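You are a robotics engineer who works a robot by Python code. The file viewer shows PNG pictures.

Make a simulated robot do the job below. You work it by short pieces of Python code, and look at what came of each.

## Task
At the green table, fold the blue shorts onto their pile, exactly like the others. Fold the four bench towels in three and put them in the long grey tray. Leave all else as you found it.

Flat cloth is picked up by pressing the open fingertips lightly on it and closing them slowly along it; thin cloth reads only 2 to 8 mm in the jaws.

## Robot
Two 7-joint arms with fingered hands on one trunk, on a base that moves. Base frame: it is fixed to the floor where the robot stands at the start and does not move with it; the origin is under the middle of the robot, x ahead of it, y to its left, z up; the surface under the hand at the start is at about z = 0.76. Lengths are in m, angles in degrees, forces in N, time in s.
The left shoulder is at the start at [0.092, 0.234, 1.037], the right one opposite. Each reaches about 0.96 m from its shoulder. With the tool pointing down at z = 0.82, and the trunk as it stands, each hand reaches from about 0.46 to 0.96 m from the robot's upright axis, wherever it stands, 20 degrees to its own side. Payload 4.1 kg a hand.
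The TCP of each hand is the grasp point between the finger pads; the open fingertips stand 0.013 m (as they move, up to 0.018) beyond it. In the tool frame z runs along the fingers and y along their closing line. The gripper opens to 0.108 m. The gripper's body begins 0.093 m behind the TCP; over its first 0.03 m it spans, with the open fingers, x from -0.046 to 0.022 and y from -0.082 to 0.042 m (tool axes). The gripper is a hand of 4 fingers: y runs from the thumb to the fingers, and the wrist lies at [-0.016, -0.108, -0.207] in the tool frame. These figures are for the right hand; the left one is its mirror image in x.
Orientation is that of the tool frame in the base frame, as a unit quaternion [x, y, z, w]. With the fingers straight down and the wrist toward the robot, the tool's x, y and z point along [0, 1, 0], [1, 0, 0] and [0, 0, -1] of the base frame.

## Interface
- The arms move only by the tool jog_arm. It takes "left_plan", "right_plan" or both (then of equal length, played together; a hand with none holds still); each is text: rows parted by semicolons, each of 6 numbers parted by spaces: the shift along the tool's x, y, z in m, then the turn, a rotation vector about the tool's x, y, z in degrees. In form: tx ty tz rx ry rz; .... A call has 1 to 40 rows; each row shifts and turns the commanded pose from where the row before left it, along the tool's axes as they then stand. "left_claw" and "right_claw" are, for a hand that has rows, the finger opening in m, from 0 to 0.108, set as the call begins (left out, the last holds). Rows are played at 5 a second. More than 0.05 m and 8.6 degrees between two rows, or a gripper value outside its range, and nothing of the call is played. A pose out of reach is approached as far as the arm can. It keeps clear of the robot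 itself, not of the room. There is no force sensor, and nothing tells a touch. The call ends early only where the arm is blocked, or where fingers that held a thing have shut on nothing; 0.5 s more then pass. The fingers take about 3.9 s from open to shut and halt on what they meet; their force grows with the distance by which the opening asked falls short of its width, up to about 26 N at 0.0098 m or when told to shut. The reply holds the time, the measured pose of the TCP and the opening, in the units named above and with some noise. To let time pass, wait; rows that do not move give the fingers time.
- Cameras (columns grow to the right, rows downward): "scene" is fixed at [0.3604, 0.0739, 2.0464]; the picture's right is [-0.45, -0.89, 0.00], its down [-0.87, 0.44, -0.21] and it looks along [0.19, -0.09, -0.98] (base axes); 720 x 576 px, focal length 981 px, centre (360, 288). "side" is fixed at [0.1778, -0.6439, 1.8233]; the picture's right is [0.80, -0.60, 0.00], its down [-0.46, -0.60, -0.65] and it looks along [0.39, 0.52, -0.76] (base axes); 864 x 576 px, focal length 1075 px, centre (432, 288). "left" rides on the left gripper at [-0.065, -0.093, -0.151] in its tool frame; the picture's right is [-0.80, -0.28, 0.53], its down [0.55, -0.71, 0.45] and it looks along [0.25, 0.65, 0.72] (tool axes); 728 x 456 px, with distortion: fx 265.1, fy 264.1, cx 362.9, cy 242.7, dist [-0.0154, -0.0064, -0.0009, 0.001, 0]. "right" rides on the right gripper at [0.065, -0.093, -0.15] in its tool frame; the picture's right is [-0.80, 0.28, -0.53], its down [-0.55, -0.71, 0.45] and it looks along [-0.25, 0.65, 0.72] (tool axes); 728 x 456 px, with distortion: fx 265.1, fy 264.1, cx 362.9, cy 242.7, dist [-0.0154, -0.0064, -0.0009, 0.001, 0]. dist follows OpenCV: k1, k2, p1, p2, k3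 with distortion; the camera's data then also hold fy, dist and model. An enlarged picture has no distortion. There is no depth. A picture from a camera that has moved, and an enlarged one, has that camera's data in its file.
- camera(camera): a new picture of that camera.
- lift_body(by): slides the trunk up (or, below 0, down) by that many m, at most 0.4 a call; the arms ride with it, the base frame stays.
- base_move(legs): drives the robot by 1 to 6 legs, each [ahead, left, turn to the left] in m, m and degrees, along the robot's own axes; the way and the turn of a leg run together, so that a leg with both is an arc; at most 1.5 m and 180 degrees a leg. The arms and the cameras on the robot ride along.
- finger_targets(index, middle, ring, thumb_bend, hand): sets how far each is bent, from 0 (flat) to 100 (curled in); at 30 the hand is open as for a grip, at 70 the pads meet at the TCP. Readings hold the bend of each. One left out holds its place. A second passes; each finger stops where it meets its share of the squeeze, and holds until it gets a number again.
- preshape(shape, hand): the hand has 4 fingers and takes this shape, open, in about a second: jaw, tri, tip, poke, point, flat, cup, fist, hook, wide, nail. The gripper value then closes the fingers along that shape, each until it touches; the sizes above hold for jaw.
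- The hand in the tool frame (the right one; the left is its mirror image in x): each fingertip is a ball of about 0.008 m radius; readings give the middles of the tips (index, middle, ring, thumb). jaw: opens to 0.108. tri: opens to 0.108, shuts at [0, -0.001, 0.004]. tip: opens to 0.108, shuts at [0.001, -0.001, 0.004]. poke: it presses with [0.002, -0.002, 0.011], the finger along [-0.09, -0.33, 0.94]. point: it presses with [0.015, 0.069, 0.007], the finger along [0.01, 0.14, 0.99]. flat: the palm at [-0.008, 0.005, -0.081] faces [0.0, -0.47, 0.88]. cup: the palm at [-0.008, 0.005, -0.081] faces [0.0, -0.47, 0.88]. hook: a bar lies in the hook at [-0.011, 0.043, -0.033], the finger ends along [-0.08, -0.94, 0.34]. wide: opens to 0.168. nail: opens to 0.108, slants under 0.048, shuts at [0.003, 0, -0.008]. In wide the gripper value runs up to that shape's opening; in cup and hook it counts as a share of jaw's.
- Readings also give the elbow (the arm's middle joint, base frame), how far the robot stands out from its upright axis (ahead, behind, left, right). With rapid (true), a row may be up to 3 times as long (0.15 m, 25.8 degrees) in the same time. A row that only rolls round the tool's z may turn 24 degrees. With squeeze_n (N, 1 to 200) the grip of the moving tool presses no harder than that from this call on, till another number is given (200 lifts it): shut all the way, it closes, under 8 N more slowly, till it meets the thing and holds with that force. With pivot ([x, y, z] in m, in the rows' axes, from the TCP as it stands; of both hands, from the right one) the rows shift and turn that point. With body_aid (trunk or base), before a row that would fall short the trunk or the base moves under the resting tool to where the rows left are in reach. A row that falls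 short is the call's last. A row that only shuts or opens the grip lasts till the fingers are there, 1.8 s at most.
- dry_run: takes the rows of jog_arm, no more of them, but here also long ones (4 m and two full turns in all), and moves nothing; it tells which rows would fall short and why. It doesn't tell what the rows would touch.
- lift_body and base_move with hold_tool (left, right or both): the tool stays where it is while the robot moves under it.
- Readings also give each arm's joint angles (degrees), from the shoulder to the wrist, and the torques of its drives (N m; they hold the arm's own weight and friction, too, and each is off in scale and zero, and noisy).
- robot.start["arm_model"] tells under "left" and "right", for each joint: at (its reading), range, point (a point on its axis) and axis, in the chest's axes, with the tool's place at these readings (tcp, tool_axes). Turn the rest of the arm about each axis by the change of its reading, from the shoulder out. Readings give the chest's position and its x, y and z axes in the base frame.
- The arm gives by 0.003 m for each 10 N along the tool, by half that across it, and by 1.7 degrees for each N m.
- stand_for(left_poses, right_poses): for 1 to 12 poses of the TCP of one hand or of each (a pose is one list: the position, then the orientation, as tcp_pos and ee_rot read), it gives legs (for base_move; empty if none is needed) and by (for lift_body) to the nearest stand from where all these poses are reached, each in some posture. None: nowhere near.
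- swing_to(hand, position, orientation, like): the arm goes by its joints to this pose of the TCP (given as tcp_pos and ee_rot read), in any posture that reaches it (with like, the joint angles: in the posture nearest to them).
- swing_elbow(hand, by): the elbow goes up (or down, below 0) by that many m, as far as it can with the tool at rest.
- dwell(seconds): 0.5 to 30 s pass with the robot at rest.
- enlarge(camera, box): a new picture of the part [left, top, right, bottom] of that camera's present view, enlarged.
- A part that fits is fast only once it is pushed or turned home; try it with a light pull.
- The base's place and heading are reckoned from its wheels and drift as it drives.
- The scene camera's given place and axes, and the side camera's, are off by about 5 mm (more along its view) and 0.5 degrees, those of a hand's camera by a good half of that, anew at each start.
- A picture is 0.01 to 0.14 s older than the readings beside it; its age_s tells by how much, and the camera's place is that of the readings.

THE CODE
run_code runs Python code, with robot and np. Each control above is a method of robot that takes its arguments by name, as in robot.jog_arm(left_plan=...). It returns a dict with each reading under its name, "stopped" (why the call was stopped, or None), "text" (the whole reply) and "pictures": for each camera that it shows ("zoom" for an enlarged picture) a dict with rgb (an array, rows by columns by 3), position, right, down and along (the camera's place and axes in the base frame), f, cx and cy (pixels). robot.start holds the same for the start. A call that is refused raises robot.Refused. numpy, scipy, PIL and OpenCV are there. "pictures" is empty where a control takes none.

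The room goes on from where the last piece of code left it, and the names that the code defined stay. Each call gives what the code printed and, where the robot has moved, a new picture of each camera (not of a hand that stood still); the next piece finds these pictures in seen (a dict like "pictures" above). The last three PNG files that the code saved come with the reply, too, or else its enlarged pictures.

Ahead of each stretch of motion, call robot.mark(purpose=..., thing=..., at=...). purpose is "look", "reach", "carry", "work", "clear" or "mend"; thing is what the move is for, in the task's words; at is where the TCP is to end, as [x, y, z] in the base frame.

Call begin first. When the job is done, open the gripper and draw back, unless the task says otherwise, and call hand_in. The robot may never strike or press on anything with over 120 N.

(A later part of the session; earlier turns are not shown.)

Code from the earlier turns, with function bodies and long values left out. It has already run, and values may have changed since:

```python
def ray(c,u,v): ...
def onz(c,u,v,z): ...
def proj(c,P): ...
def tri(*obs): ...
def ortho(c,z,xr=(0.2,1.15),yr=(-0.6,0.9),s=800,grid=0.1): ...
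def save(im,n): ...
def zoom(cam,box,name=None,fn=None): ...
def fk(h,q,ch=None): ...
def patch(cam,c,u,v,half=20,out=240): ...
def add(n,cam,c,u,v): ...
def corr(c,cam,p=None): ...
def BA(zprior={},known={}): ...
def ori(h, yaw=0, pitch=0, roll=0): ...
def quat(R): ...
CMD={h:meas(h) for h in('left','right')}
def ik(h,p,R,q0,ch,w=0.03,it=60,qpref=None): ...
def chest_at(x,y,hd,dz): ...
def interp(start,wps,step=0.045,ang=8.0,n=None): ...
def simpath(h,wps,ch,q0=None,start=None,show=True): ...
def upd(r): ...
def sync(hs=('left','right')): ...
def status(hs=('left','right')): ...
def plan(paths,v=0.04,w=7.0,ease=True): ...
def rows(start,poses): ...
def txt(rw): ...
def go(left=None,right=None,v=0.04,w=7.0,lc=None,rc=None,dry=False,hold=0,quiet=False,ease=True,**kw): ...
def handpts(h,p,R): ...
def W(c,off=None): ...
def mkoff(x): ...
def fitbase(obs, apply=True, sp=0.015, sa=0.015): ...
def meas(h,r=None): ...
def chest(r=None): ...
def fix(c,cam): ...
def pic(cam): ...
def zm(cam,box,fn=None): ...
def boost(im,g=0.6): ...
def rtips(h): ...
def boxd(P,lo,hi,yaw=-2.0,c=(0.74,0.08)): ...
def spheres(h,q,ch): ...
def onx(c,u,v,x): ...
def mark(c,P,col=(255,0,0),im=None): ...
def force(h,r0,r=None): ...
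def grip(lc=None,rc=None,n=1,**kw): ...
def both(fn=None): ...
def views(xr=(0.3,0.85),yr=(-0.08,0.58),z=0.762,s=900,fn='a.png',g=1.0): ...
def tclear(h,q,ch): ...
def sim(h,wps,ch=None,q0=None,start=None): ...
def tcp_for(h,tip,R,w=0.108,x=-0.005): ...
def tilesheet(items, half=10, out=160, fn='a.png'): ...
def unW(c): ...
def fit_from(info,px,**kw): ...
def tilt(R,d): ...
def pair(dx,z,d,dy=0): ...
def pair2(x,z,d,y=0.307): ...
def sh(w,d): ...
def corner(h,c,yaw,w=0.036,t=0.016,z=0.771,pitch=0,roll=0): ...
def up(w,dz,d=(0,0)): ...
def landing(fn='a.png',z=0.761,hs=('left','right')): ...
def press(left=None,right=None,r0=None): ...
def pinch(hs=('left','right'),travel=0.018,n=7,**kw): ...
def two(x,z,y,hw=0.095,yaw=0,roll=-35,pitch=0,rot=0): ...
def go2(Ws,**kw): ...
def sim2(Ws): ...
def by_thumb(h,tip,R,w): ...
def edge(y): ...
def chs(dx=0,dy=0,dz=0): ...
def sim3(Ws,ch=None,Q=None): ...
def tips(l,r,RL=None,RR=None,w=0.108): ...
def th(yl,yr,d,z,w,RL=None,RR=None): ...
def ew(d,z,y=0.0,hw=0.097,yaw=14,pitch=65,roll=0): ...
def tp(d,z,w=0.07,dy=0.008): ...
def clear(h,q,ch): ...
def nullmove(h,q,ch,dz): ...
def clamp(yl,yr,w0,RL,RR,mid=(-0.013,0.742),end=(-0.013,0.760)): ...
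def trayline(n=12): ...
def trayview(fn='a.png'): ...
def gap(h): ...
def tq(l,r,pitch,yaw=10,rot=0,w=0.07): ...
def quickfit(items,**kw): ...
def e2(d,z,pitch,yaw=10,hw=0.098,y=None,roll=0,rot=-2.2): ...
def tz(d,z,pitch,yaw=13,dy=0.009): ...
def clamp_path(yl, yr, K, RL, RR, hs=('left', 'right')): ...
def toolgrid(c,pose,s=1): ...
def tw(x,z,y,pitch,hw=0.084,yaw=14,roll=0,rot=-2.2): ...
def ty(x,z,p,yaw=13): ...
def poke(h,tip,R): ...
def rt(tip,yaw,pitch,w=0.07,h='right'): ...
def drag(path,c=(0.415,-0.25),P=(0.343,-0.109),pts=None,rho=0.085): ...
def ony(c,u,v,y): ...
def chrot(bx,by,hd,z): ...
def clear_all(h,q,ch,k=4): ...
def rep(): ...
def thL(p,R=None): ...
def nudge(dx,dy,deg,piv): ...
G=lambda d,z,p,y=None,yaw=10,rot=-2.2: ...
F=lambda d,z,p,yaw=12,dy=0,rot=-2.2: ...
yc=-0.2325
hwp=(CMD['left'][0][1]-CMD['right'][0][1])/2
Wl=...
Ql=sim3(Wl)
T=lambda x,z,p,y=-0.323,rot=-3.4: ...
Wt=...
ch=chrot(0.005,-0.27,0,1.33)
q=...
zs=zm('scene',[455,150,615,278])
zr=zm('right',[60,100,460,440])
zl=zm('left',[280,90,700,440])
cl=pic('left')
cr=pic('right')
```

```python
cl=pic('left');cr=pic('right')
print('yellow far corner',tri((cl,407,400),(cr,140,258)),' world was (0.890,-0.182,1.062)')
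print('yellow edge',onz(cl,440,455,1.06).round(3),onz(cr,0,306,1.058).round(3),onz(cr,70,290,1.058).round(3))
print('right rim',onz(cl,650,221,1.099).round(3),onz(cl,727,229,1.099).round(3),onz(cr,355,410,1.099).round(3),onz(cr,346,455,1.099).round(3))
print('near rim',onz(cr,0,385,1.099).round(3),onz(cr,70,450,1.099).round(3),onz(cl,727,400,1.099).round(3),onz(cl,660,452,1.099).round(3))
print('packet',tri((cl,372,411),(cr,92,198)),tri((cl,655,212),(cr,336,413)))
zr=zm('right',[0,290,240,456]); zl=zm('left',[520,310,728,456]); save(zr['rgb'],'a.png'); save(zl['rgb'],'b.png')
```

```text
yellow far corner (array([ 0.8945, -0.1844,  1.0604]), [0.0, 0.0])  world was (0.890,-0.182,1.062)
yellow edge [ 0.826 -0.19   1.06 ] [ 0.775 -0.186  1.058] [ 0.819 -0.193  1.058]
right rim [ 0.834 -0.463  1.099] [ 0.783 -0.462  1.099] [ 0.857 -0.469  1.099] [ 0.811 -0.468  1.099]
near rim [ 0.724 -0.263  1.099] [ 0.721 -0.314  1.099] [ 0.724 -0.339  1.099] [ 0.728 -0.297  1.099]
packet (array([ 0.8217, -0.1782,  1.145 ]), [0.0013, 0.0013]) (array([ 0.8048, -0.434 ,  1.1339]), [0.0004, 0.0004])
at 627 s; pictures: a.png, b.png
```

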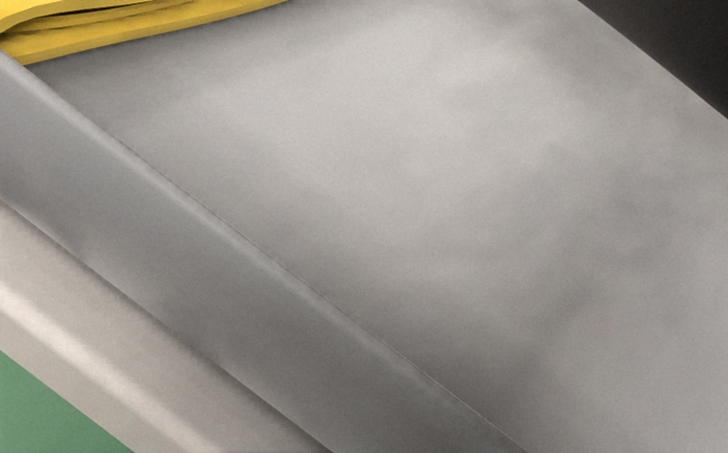

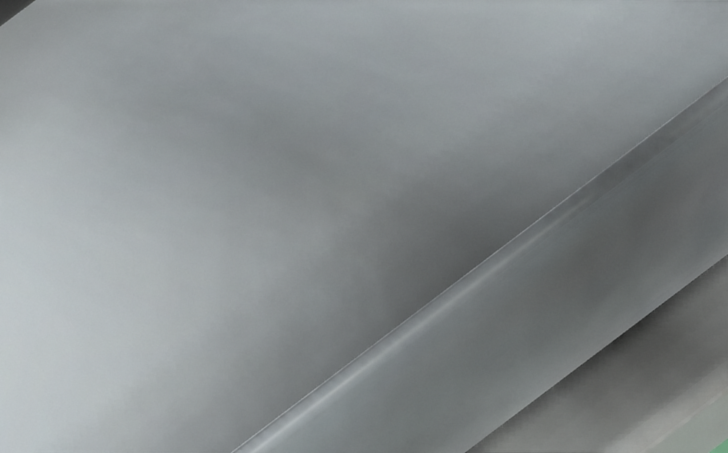

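```python
print([onz(c,u,v,1.099).round(3).tolist() for c,u,v in [(zr,110,135),(zr,520,448),(zl,235,452),(zl,727,77)]])
T=lambda x,z,p,y=-0.327,rot=-3.2: tw(x,z,y,p,hwp,rot=rot)
Wt=[T(0.868,1.203,32,-0.324),T(0.893,1.158,31,-0.329)]
sim3(Wt)
go2(Wt,v=[0.014,0.012],w=5)
cl=pic('left');cr=pic('right')
```

```text
[[0.741, -0.241, 1.099], [0.736, -0.361, 1.099], [0.74, -0.265, 1.099], [0.735, -0.382, 1.099]]
l [ 0.873 -0.239  1.203] e0.000 [ 73  35 -68  83  19 -46  69] elb [0.46 0.09 1.28] wr [ 0.69 -0.16  1.32] shelf (0.088, 15) table (0.435, 2)
l [ 0.898 -0.244  1.158] e0.000 [ 71  30 -69  73  17 -40  69] elb [0.46 0.06 1.25] wr [ 0.71 -0.17  1.28] shelf (0.057, 16) table (0.394, 2)
r [ 0.863 -0.409  1.203] e0.000 [ 62  46 -56  93  17 -52  65] elb [ 0.43 -0.7   1.25] wr [ 0.67 -0.46  1.32] shelf (0.061, 16) table (0.437, 2)
r [ 0.888 -0.414  1.158] e0.000 [ 60  43 -57  85  15 -46  64] elb [ 0.44 -0.68  1.23] wr [ 0.7  -0.47  1.28] shelf (0.017, 16) table (0.396, 2)
left [ 0.898  -0.2459  1.1584] d [ 0.2 -1.4  0.4] 0.3deg w 0.0 q [71, 31, -68, 74, 16, -40, 69] elb [0.459, 0.056, 1.255]
right [ 0.8882 -0.4119  1.158 ] d [-0.1  1.7  0. ] 0.3deg w 0.0 q [60, 43, -57, 86, 15, -46, 64] elb [0.417, -0.689, 1.226]
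t 629.5 base [0.0069, -0.2744, 0.6] chest [0.0156, -0.2736, 1.3305] stopped None
at 630 s; pictures: scene, right, left, side
```

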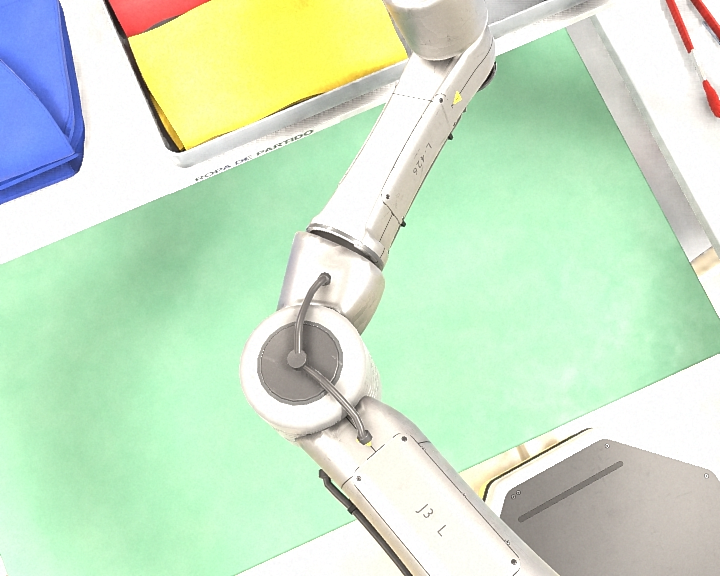

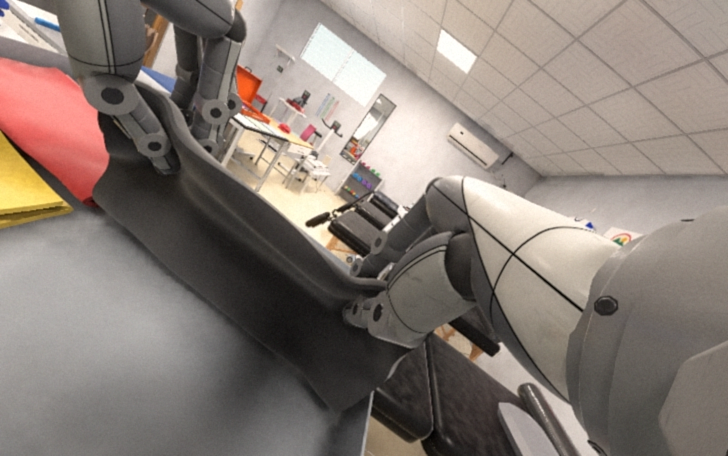

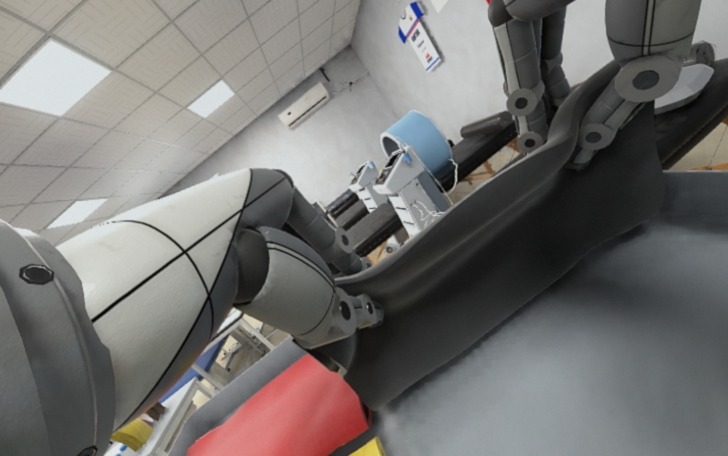

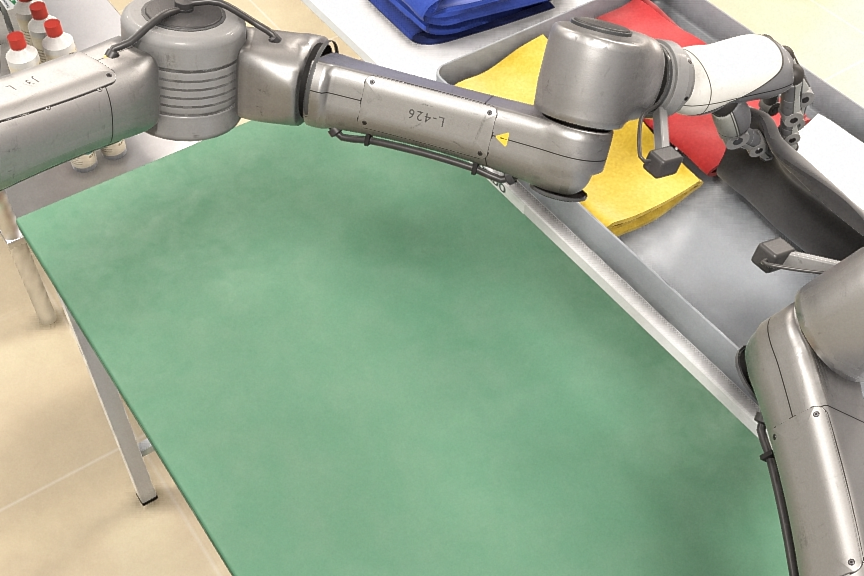

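```python
Wt=[T(0.899,1.143,31,-0.330),T(0.886,1.134,30,-0.3295),T(0.865,1.123,28,-0.3285),T(0.846,1.111,26,-0.3275),T(0.831,1.096,25,-0.327),T(0.826,1.088,24,-0.3265)]
go2(Wt,v=[0.008,0.008,0.011,0.011,0.009,0.007],w=5)
trayview('a.png')
```

```text
left [ 0.831  -0.2445  1.0885] d [ 0.3 -2.6  0.5] 0.3deg w 0.0 q [65, 34, -71, 86, 16, -49, 71] elb [0.442, 0.084, 1.226]
right [ 0.821  -0.4097  1.0875] d [-0.3  1.3 -0.5] 0.4deg w 0.0 q [53, 45, -58, 96, 14, -53, 67] elb [0.39, -0.712, 1.196]
t 632.7 base [0.0069, -0.2744, 0.6] chest [0.0151, -0.2736, 1.3304] stopped None
at 633 s; pictures: scene, right, left, side, a.png
```

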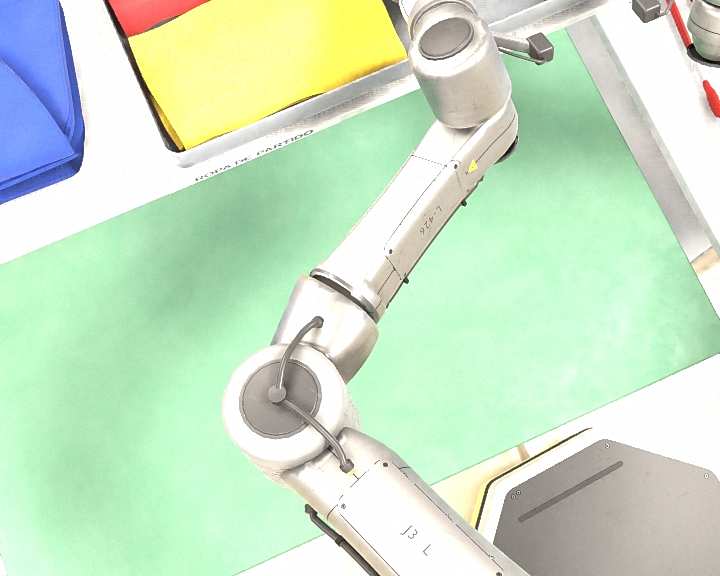

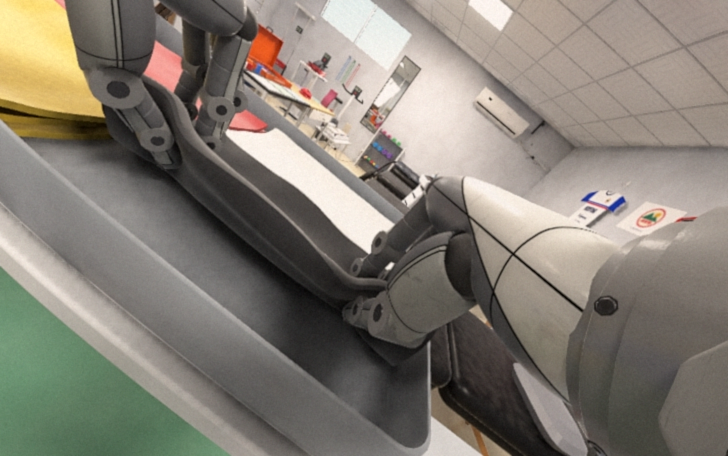

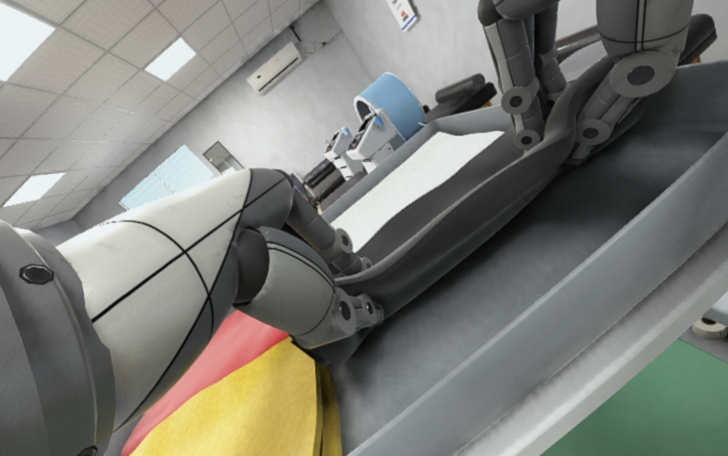

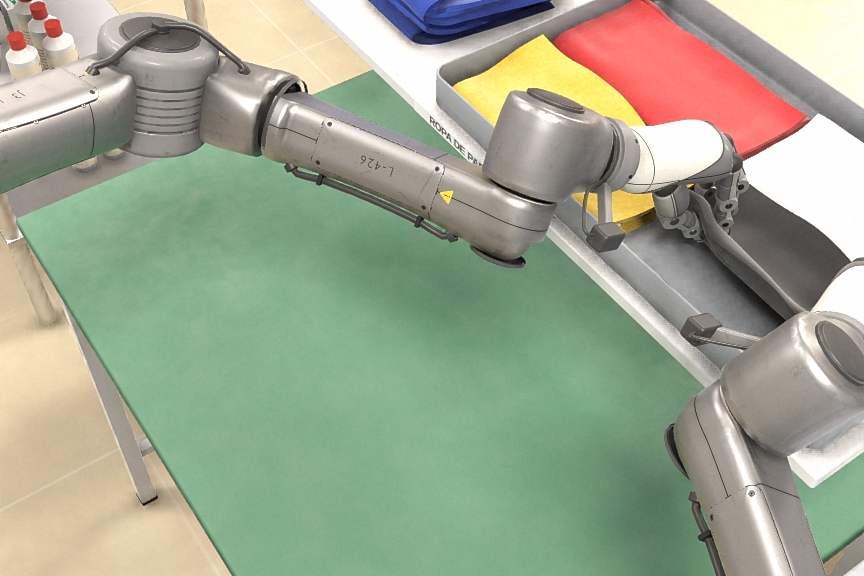

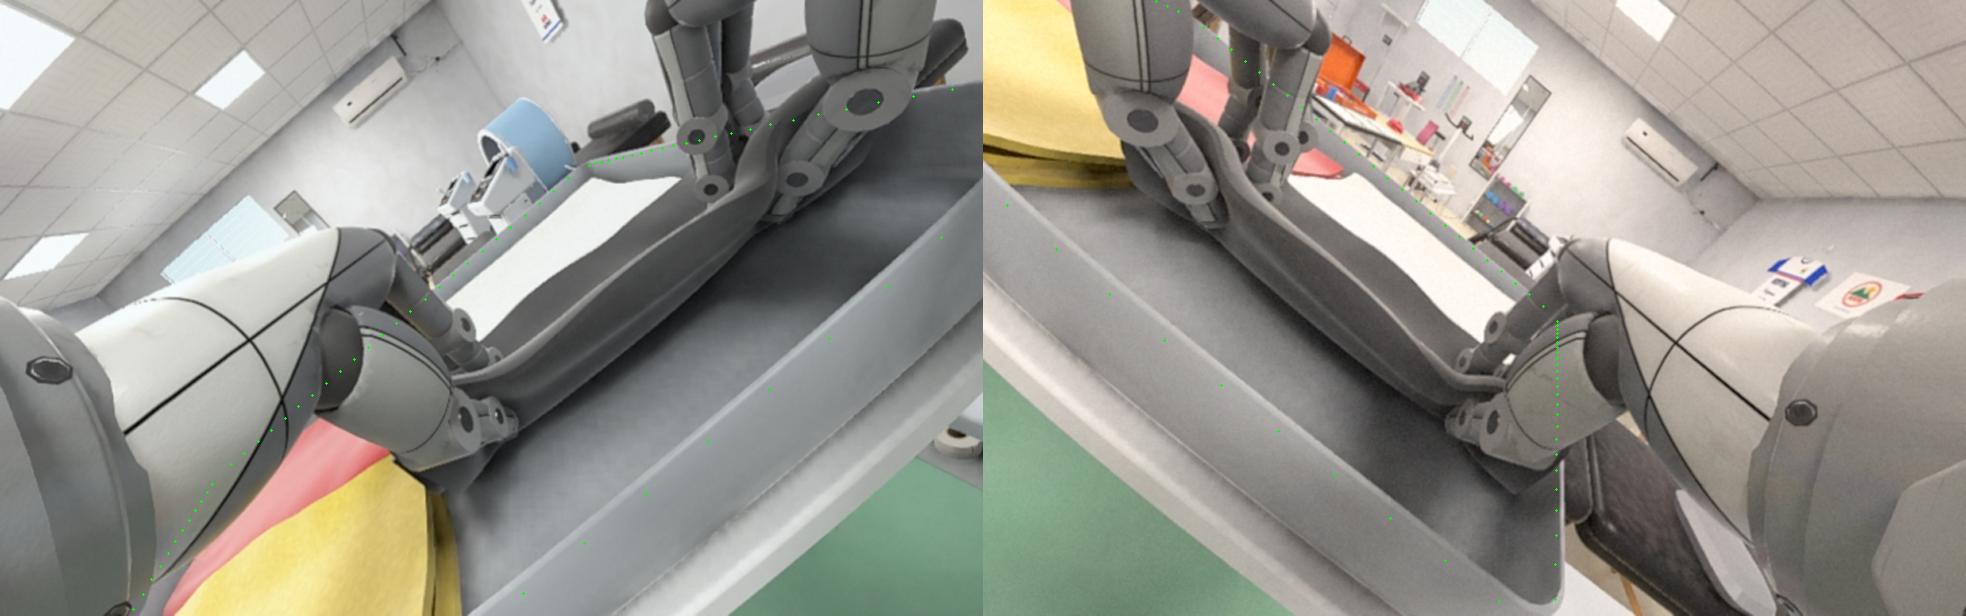

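```python
robot.mark(purpose='clear',thing='grey towel in the tray',at=[0.74,-0.24,1.20])
go2([T(0.816,1.093,24,-0.326)],v=0.0018,lc=0.03,rc=0.03,quiet=True)
go2([T(0.796,1.104,24,-0.325),T(0.780,1.125,24,-0.324),T(0.765,1.16,24,-0.323),T(0.742,1.20,24,-0.322)],v=[0.007,0.008,0.013,0.016],w=5)
z2=zm('side',[600,150,864,460]); save(boost(z2['rgb'],0.8),'c.png')
```

```text
left [ 0.7463 -0.2368  1.1997] d [-0.5  0.7 -0.3] 0.2deg w 0.0312 q [70, 43, -66, 111, 24, -66, 73] elb [0.436, 0.133, 1.283]
right [ 0.7371 -0.4065  1.1996] d [-0.2  0.1 -0.4] 0.3deg w 0.0302 q [58, 54, -55, 119, 23, -71, 70] elb [0.383, -0.752, 1.256]
t 639.8 base [0.0069, -0.2744, 0.6] chest [0.0145, -0.2735, 1.3296] stopped None
at 640 s; pictures: scene, right, left, side, c.png
```

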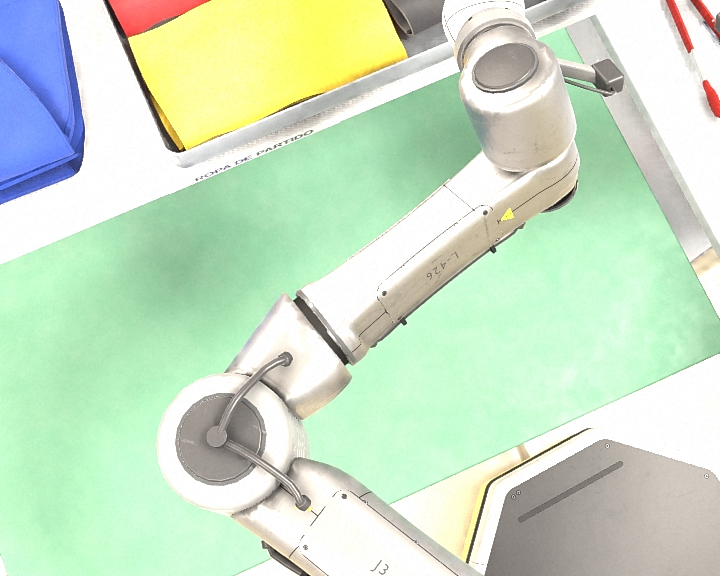

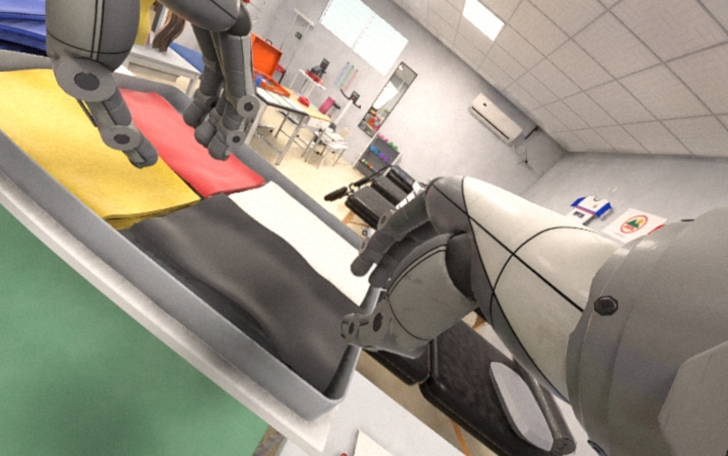

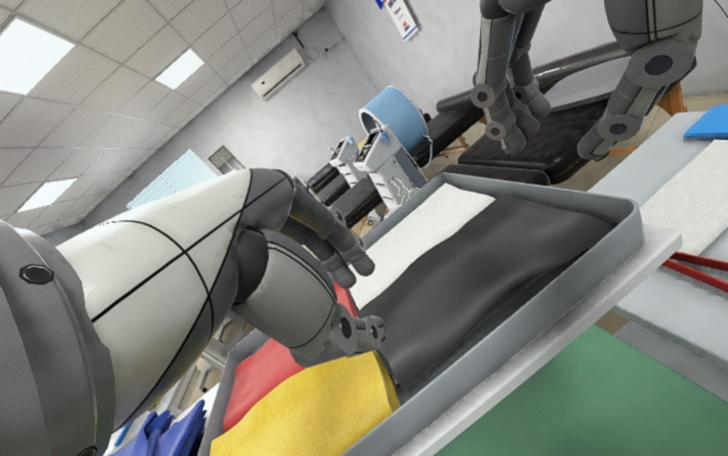

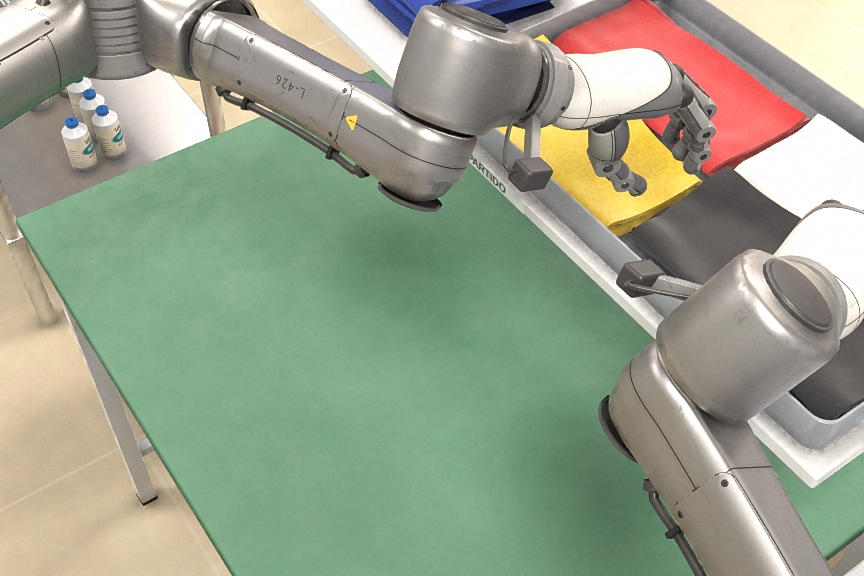

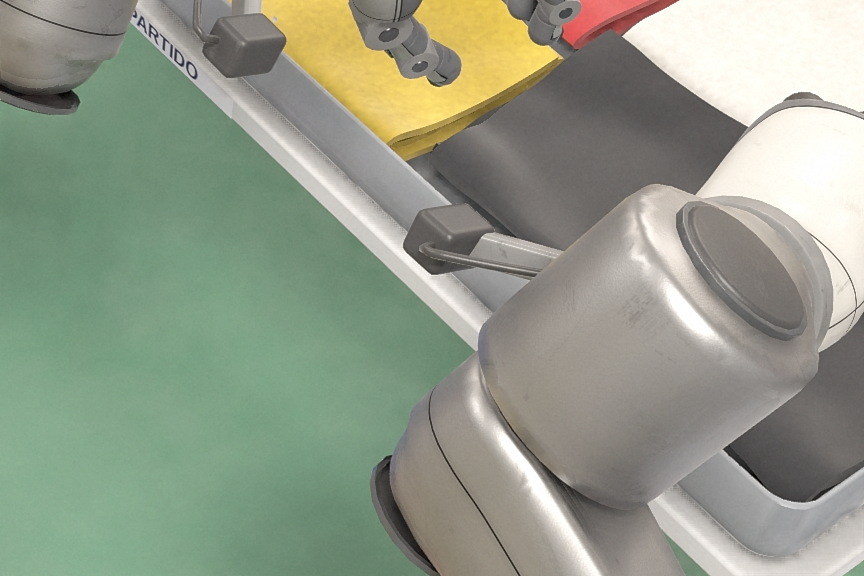

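```python
zr=zm('right',[100,170,390,420]); zl=zm('left',[340,170,650,410])
save(boost(zr['rgb'],0.55),'a.png'); save(boost(zl['rgb'],0.55),'b.png')
zs=zm('scene',[350,0,470,80]); save(boost(zs['rgb'],0.8),'c.png')
```

```text
at 640 s; pictures: a.png, b.png, c.png
```

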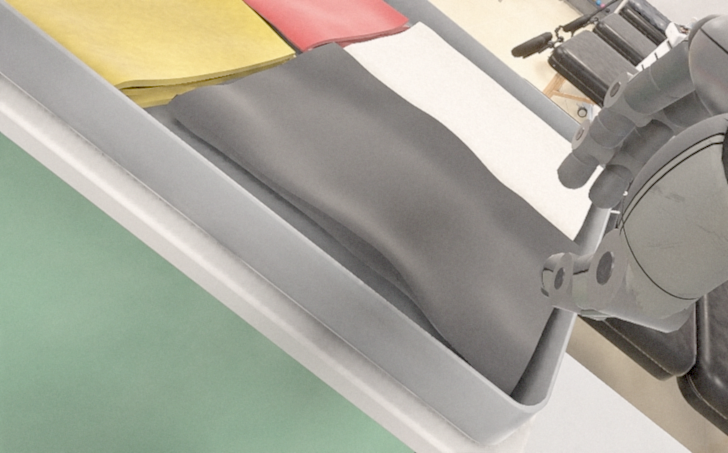

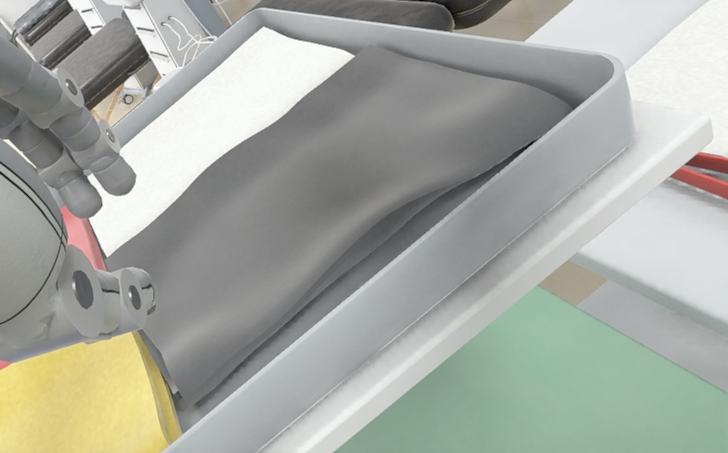

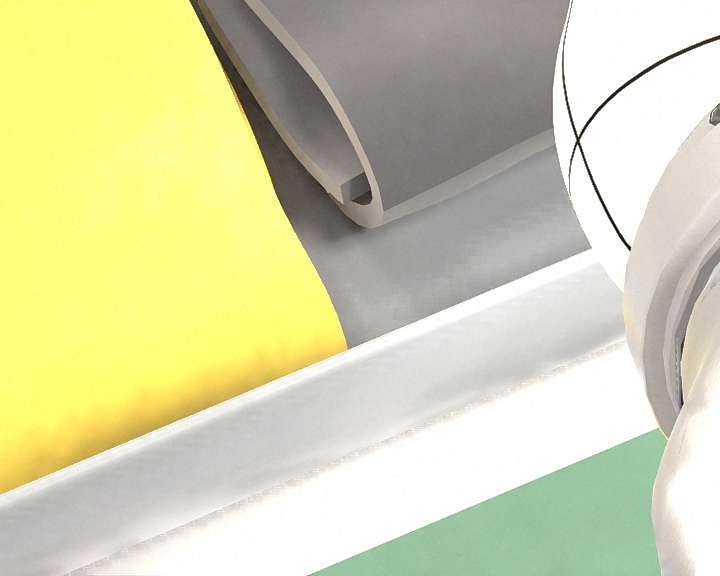

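```python
print('near-left',tri((zr,172,100),(zl,183,402)),tri((zs,380,222),(zl,187,404)),tri((zs,380,222),(zr,172,105)))
print('far-right',tri((zl,371,46),(zr,590,262)), 'far-left',tri((zr,338,43),(z2,612,31)))
for p in [(240,360),(300,300),(350,245),(400,203),(450,186),(500,167)]:
    print(p,[onz(zl,*p,z).round(3).tolist() for z in (1.062,1.075,1.09)])
for p in [(350,262),(410,222),(445,195)]: print('base',onz(zl,*p,1.058).round(3))
za=zm('left',[430,230,600,360]); zb=zm('right',[170,240,340,390])
save(boost(za['rgb'],0.45),'a.png'); save(boost(zb['rgb'],0.45),'b.png')
```

```text
near-left (array([ 0.7805, -0.1955,  1.0687]), [0.0012, 0.0012]) (array([ 0.7752, -0.1959,  1.0674]), [0.0021, 0.0021]) (array([ 0.7772, -0.1965,  1.0664]), [0.0035, 0.0035])
far-right (array([ 0.9395, -0.4909,  1.0468]), [0.0007, 0.0007]) far-left (array([ 0.8958, -0.2043,  1.0954]), [0.0027, 0.0027])
(240, 360) [[0.78, -0.234, 1.062], [0.77, -0.235, 1.075], [0.757, -0.237, 1.09]]
(300, 300) [[0.783, -0.281, 1.062], [0.772, -0.28, 1.075], [0.76, -0.278, 1.09]]
(350, 245) [[0.788, -0.324, 1.062], [0.777, -0.321, 1.075], [0.764, -0.316, 1.09]]
(400, 203) [[0.787, -0.362, 1.062], [0.776, -0.356, 1.075], [0.763, -0.349, 1.09]]
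(450, 186) [[0.773, -0.384, 1.062], [0.763, -0.377, 1.075], [0.751, -0.369, 1.09]]
(500, 167) [[0.762, -0.406, 1.062], [0.752, -0.398, 1.075], [0.741, -0.388, 1.09]]
base [ 0.783 -0.317  1.058]
base [ 0.776 -0.356  1.058]
base [ 0.774 -0.38   1.058]
at 640 s; pictures: a.png, b.png
```

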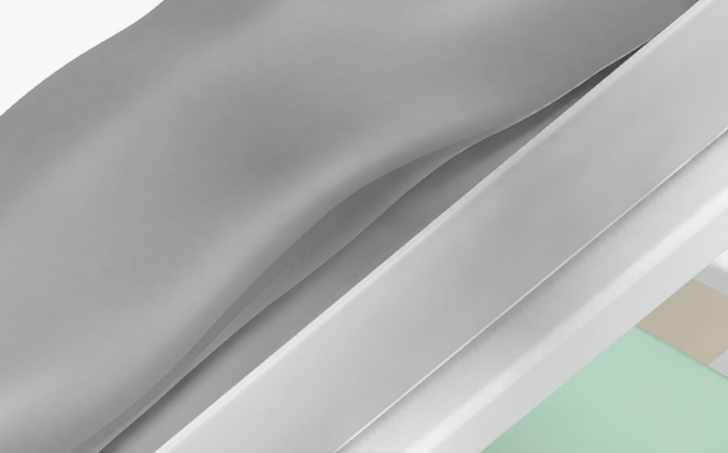

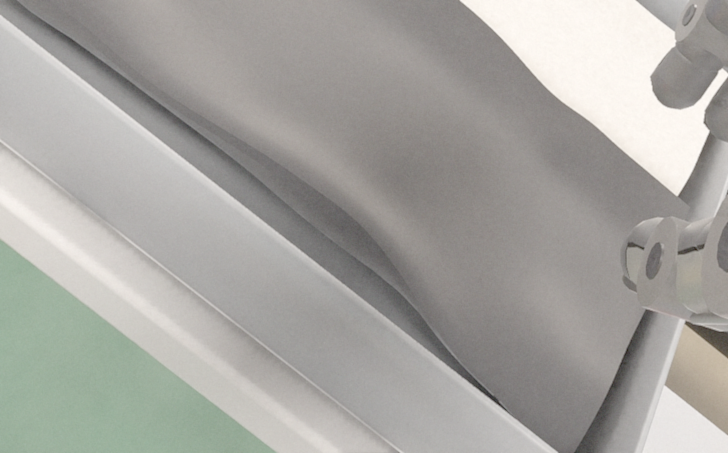

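```python
za=zm('side',[690,150,830,243]); zb=zm('right',[180,165,320,255]); zc=zm('left',[440,165,580,255])
save(boost(za['rgb'],0.7),'a.png'); save(boost(zb['rgb'],0.6),'b.png'); save(boost(zc['rgb'],0.6),'c.png')
```

```text
at 640 s; pictures: a.png, b.png, c.png
```

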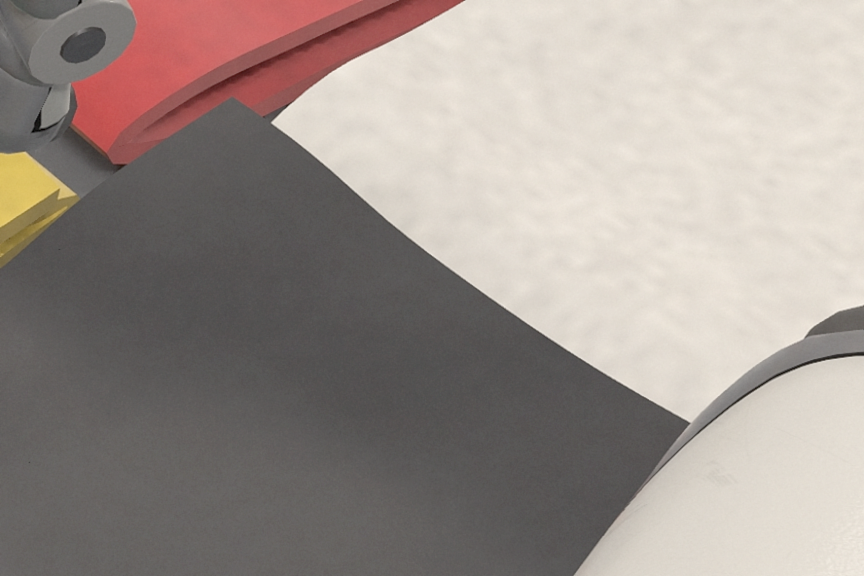

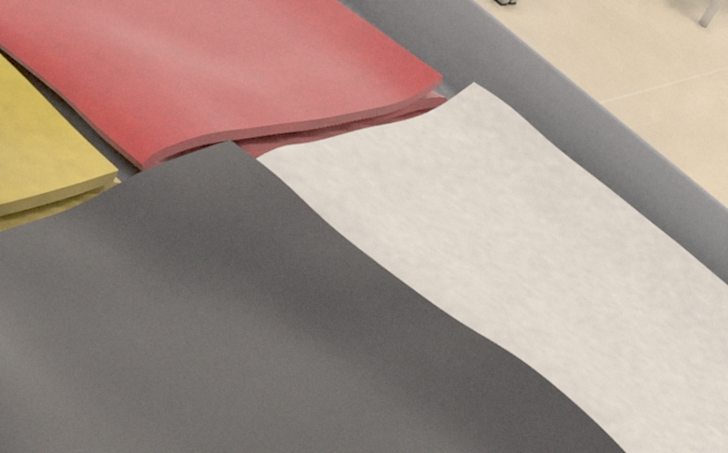

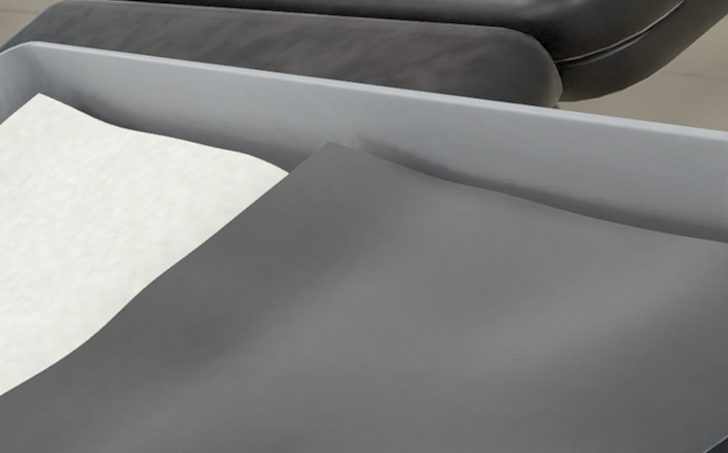

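```python
robot.mark(purpose='clear',thing='long grey tray and green table',at=[0.37,-0.215,1.19])
go2([tw(0.66,1.195,-0.315,20,0.10,yaw=12,rot=-1)],v=0.012,lc=0.108,rc=0.108,hold=6)
r=upd(robot.base_move(legs=[[-0.29,0,0]])); sync(); status()
za=zm('side',[420,0,864,460]); save(boost(za['rgb'],0.8),'a.png')
zb=zm('side',[330,0,600,120]); save(zb['rgb'],'b.png')
zc=zm('scene',[0,0,260,220]); save(zc['rgb'],'c.png')
```

```text
left [ 0.661  -0.2137  1.1948] d [-0.7  1.3 -0.2] 0.2deg w 0.1053 q [69, 48, -66, 127, 26, -80, 80] elb [0.421, 0.161, 1.286]
right [ 0.6585 -0.4147  1.1944] d [ 0.3  0.3 -0.6] 0.2deg w 0.1037 q [56, 59, -54, 133, 26, -80, 73] elb [0.36, -0.777, 1.259]
t 642.9 base [0.0069, -0.2744, 0.6] chest [0.0139, -0.2734, 1.3298] stopped None
left [ 0.3588 -0.2277  1.196 ] d [0. 0. 0.] 0.0deg w 0.1053 q [69, 48, -66, 127, 26, -80, 80] elb [0.124, 0.155, 1.286]
right [ 0.3542 -0.4286  1.1957] d [0. 0. 0.] 0.0deg w 0.1037 q [56, 59, -54, 133, 27, -80, 73] elb [0.055, -0.783, 1.26]
t 645.4 base [-0.2948, -0.2718, -0.2] chest [-0.2887, -0.2757, 1.3299] stopped None
at 645 s; pictures: scene, right, left, side, a.png, b.png, c.png
```

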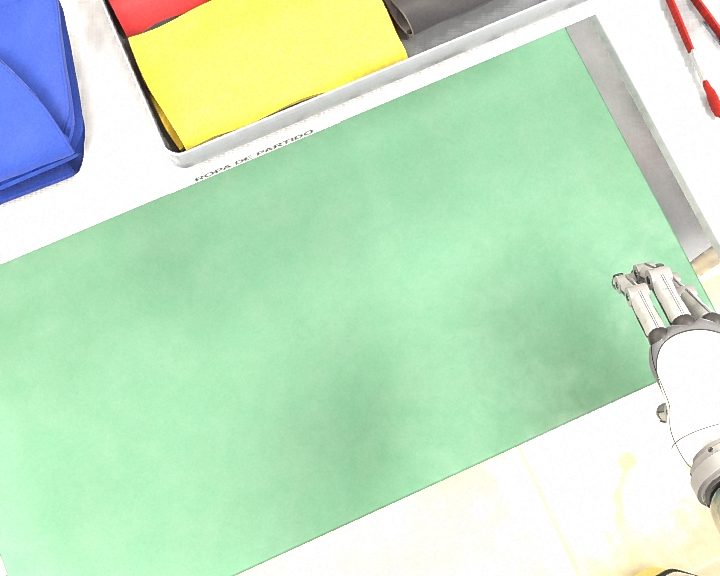

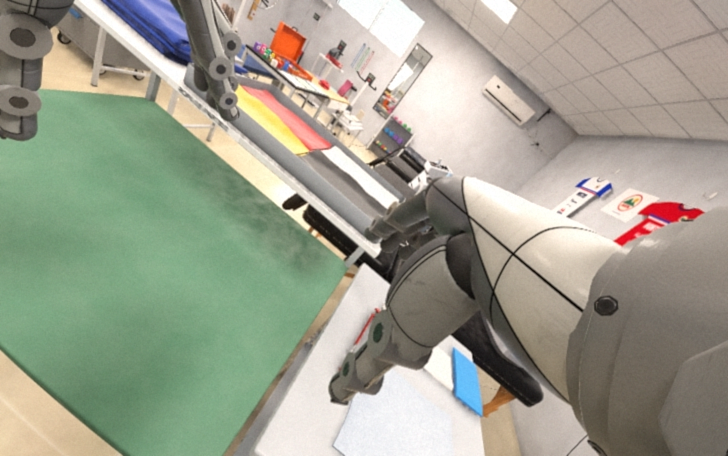

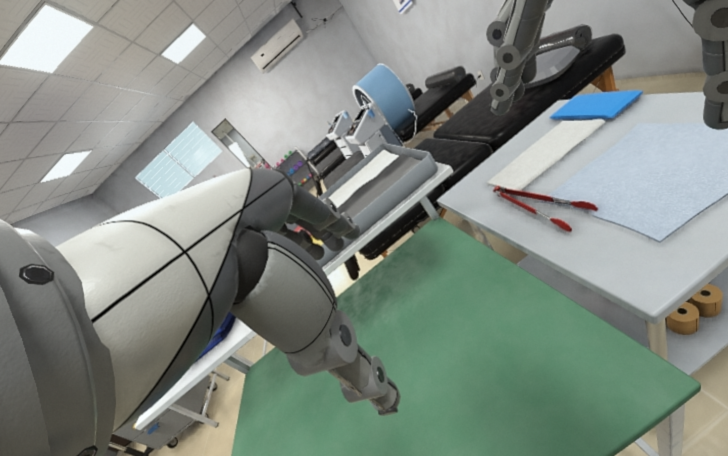

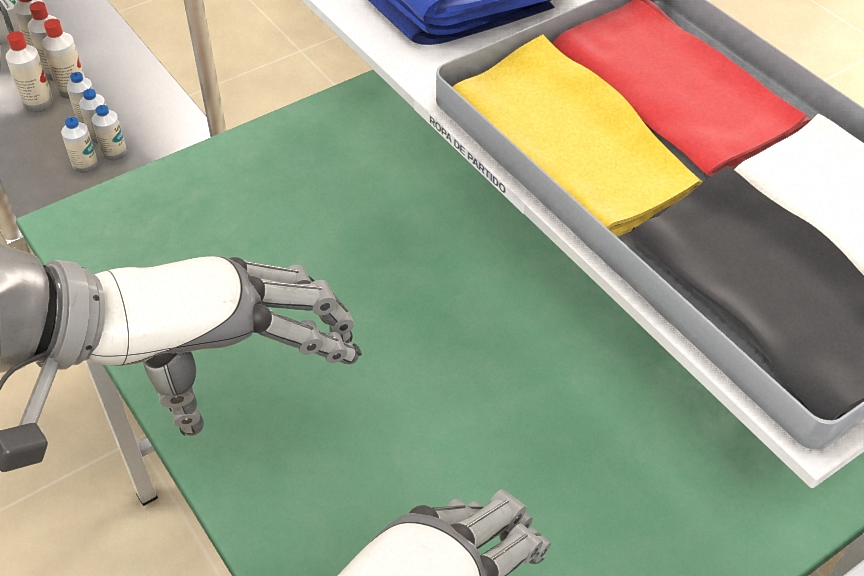

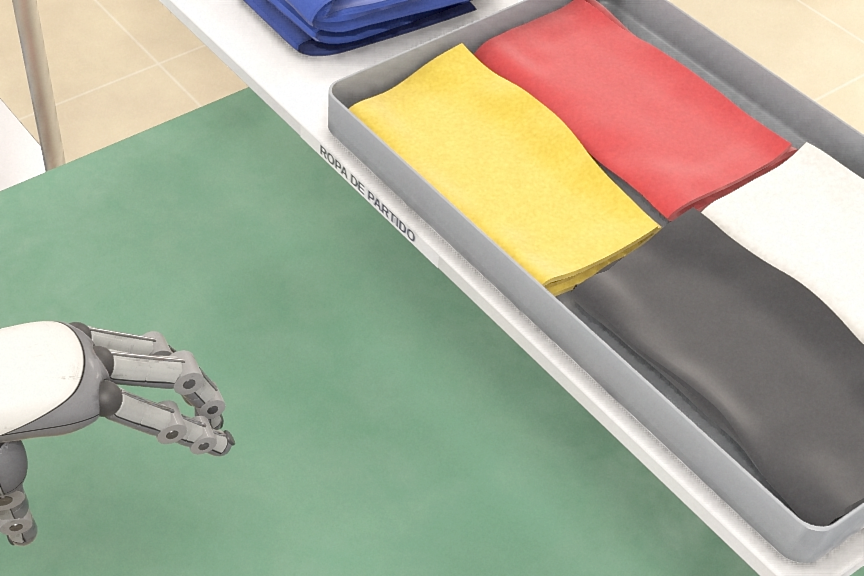

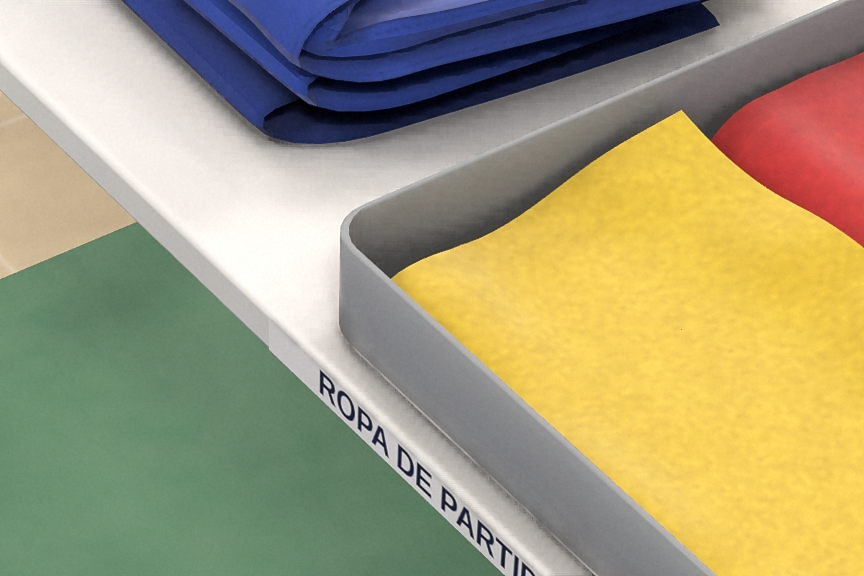

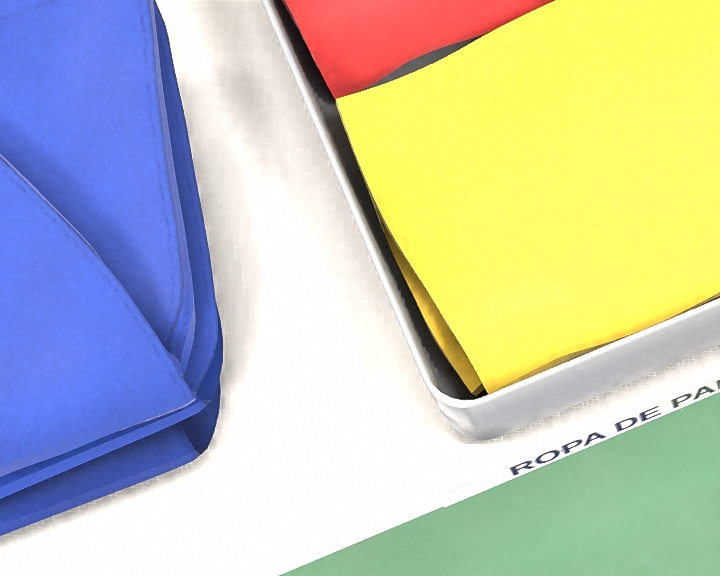

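Request:
hand_in()

```text
Handed in.
```

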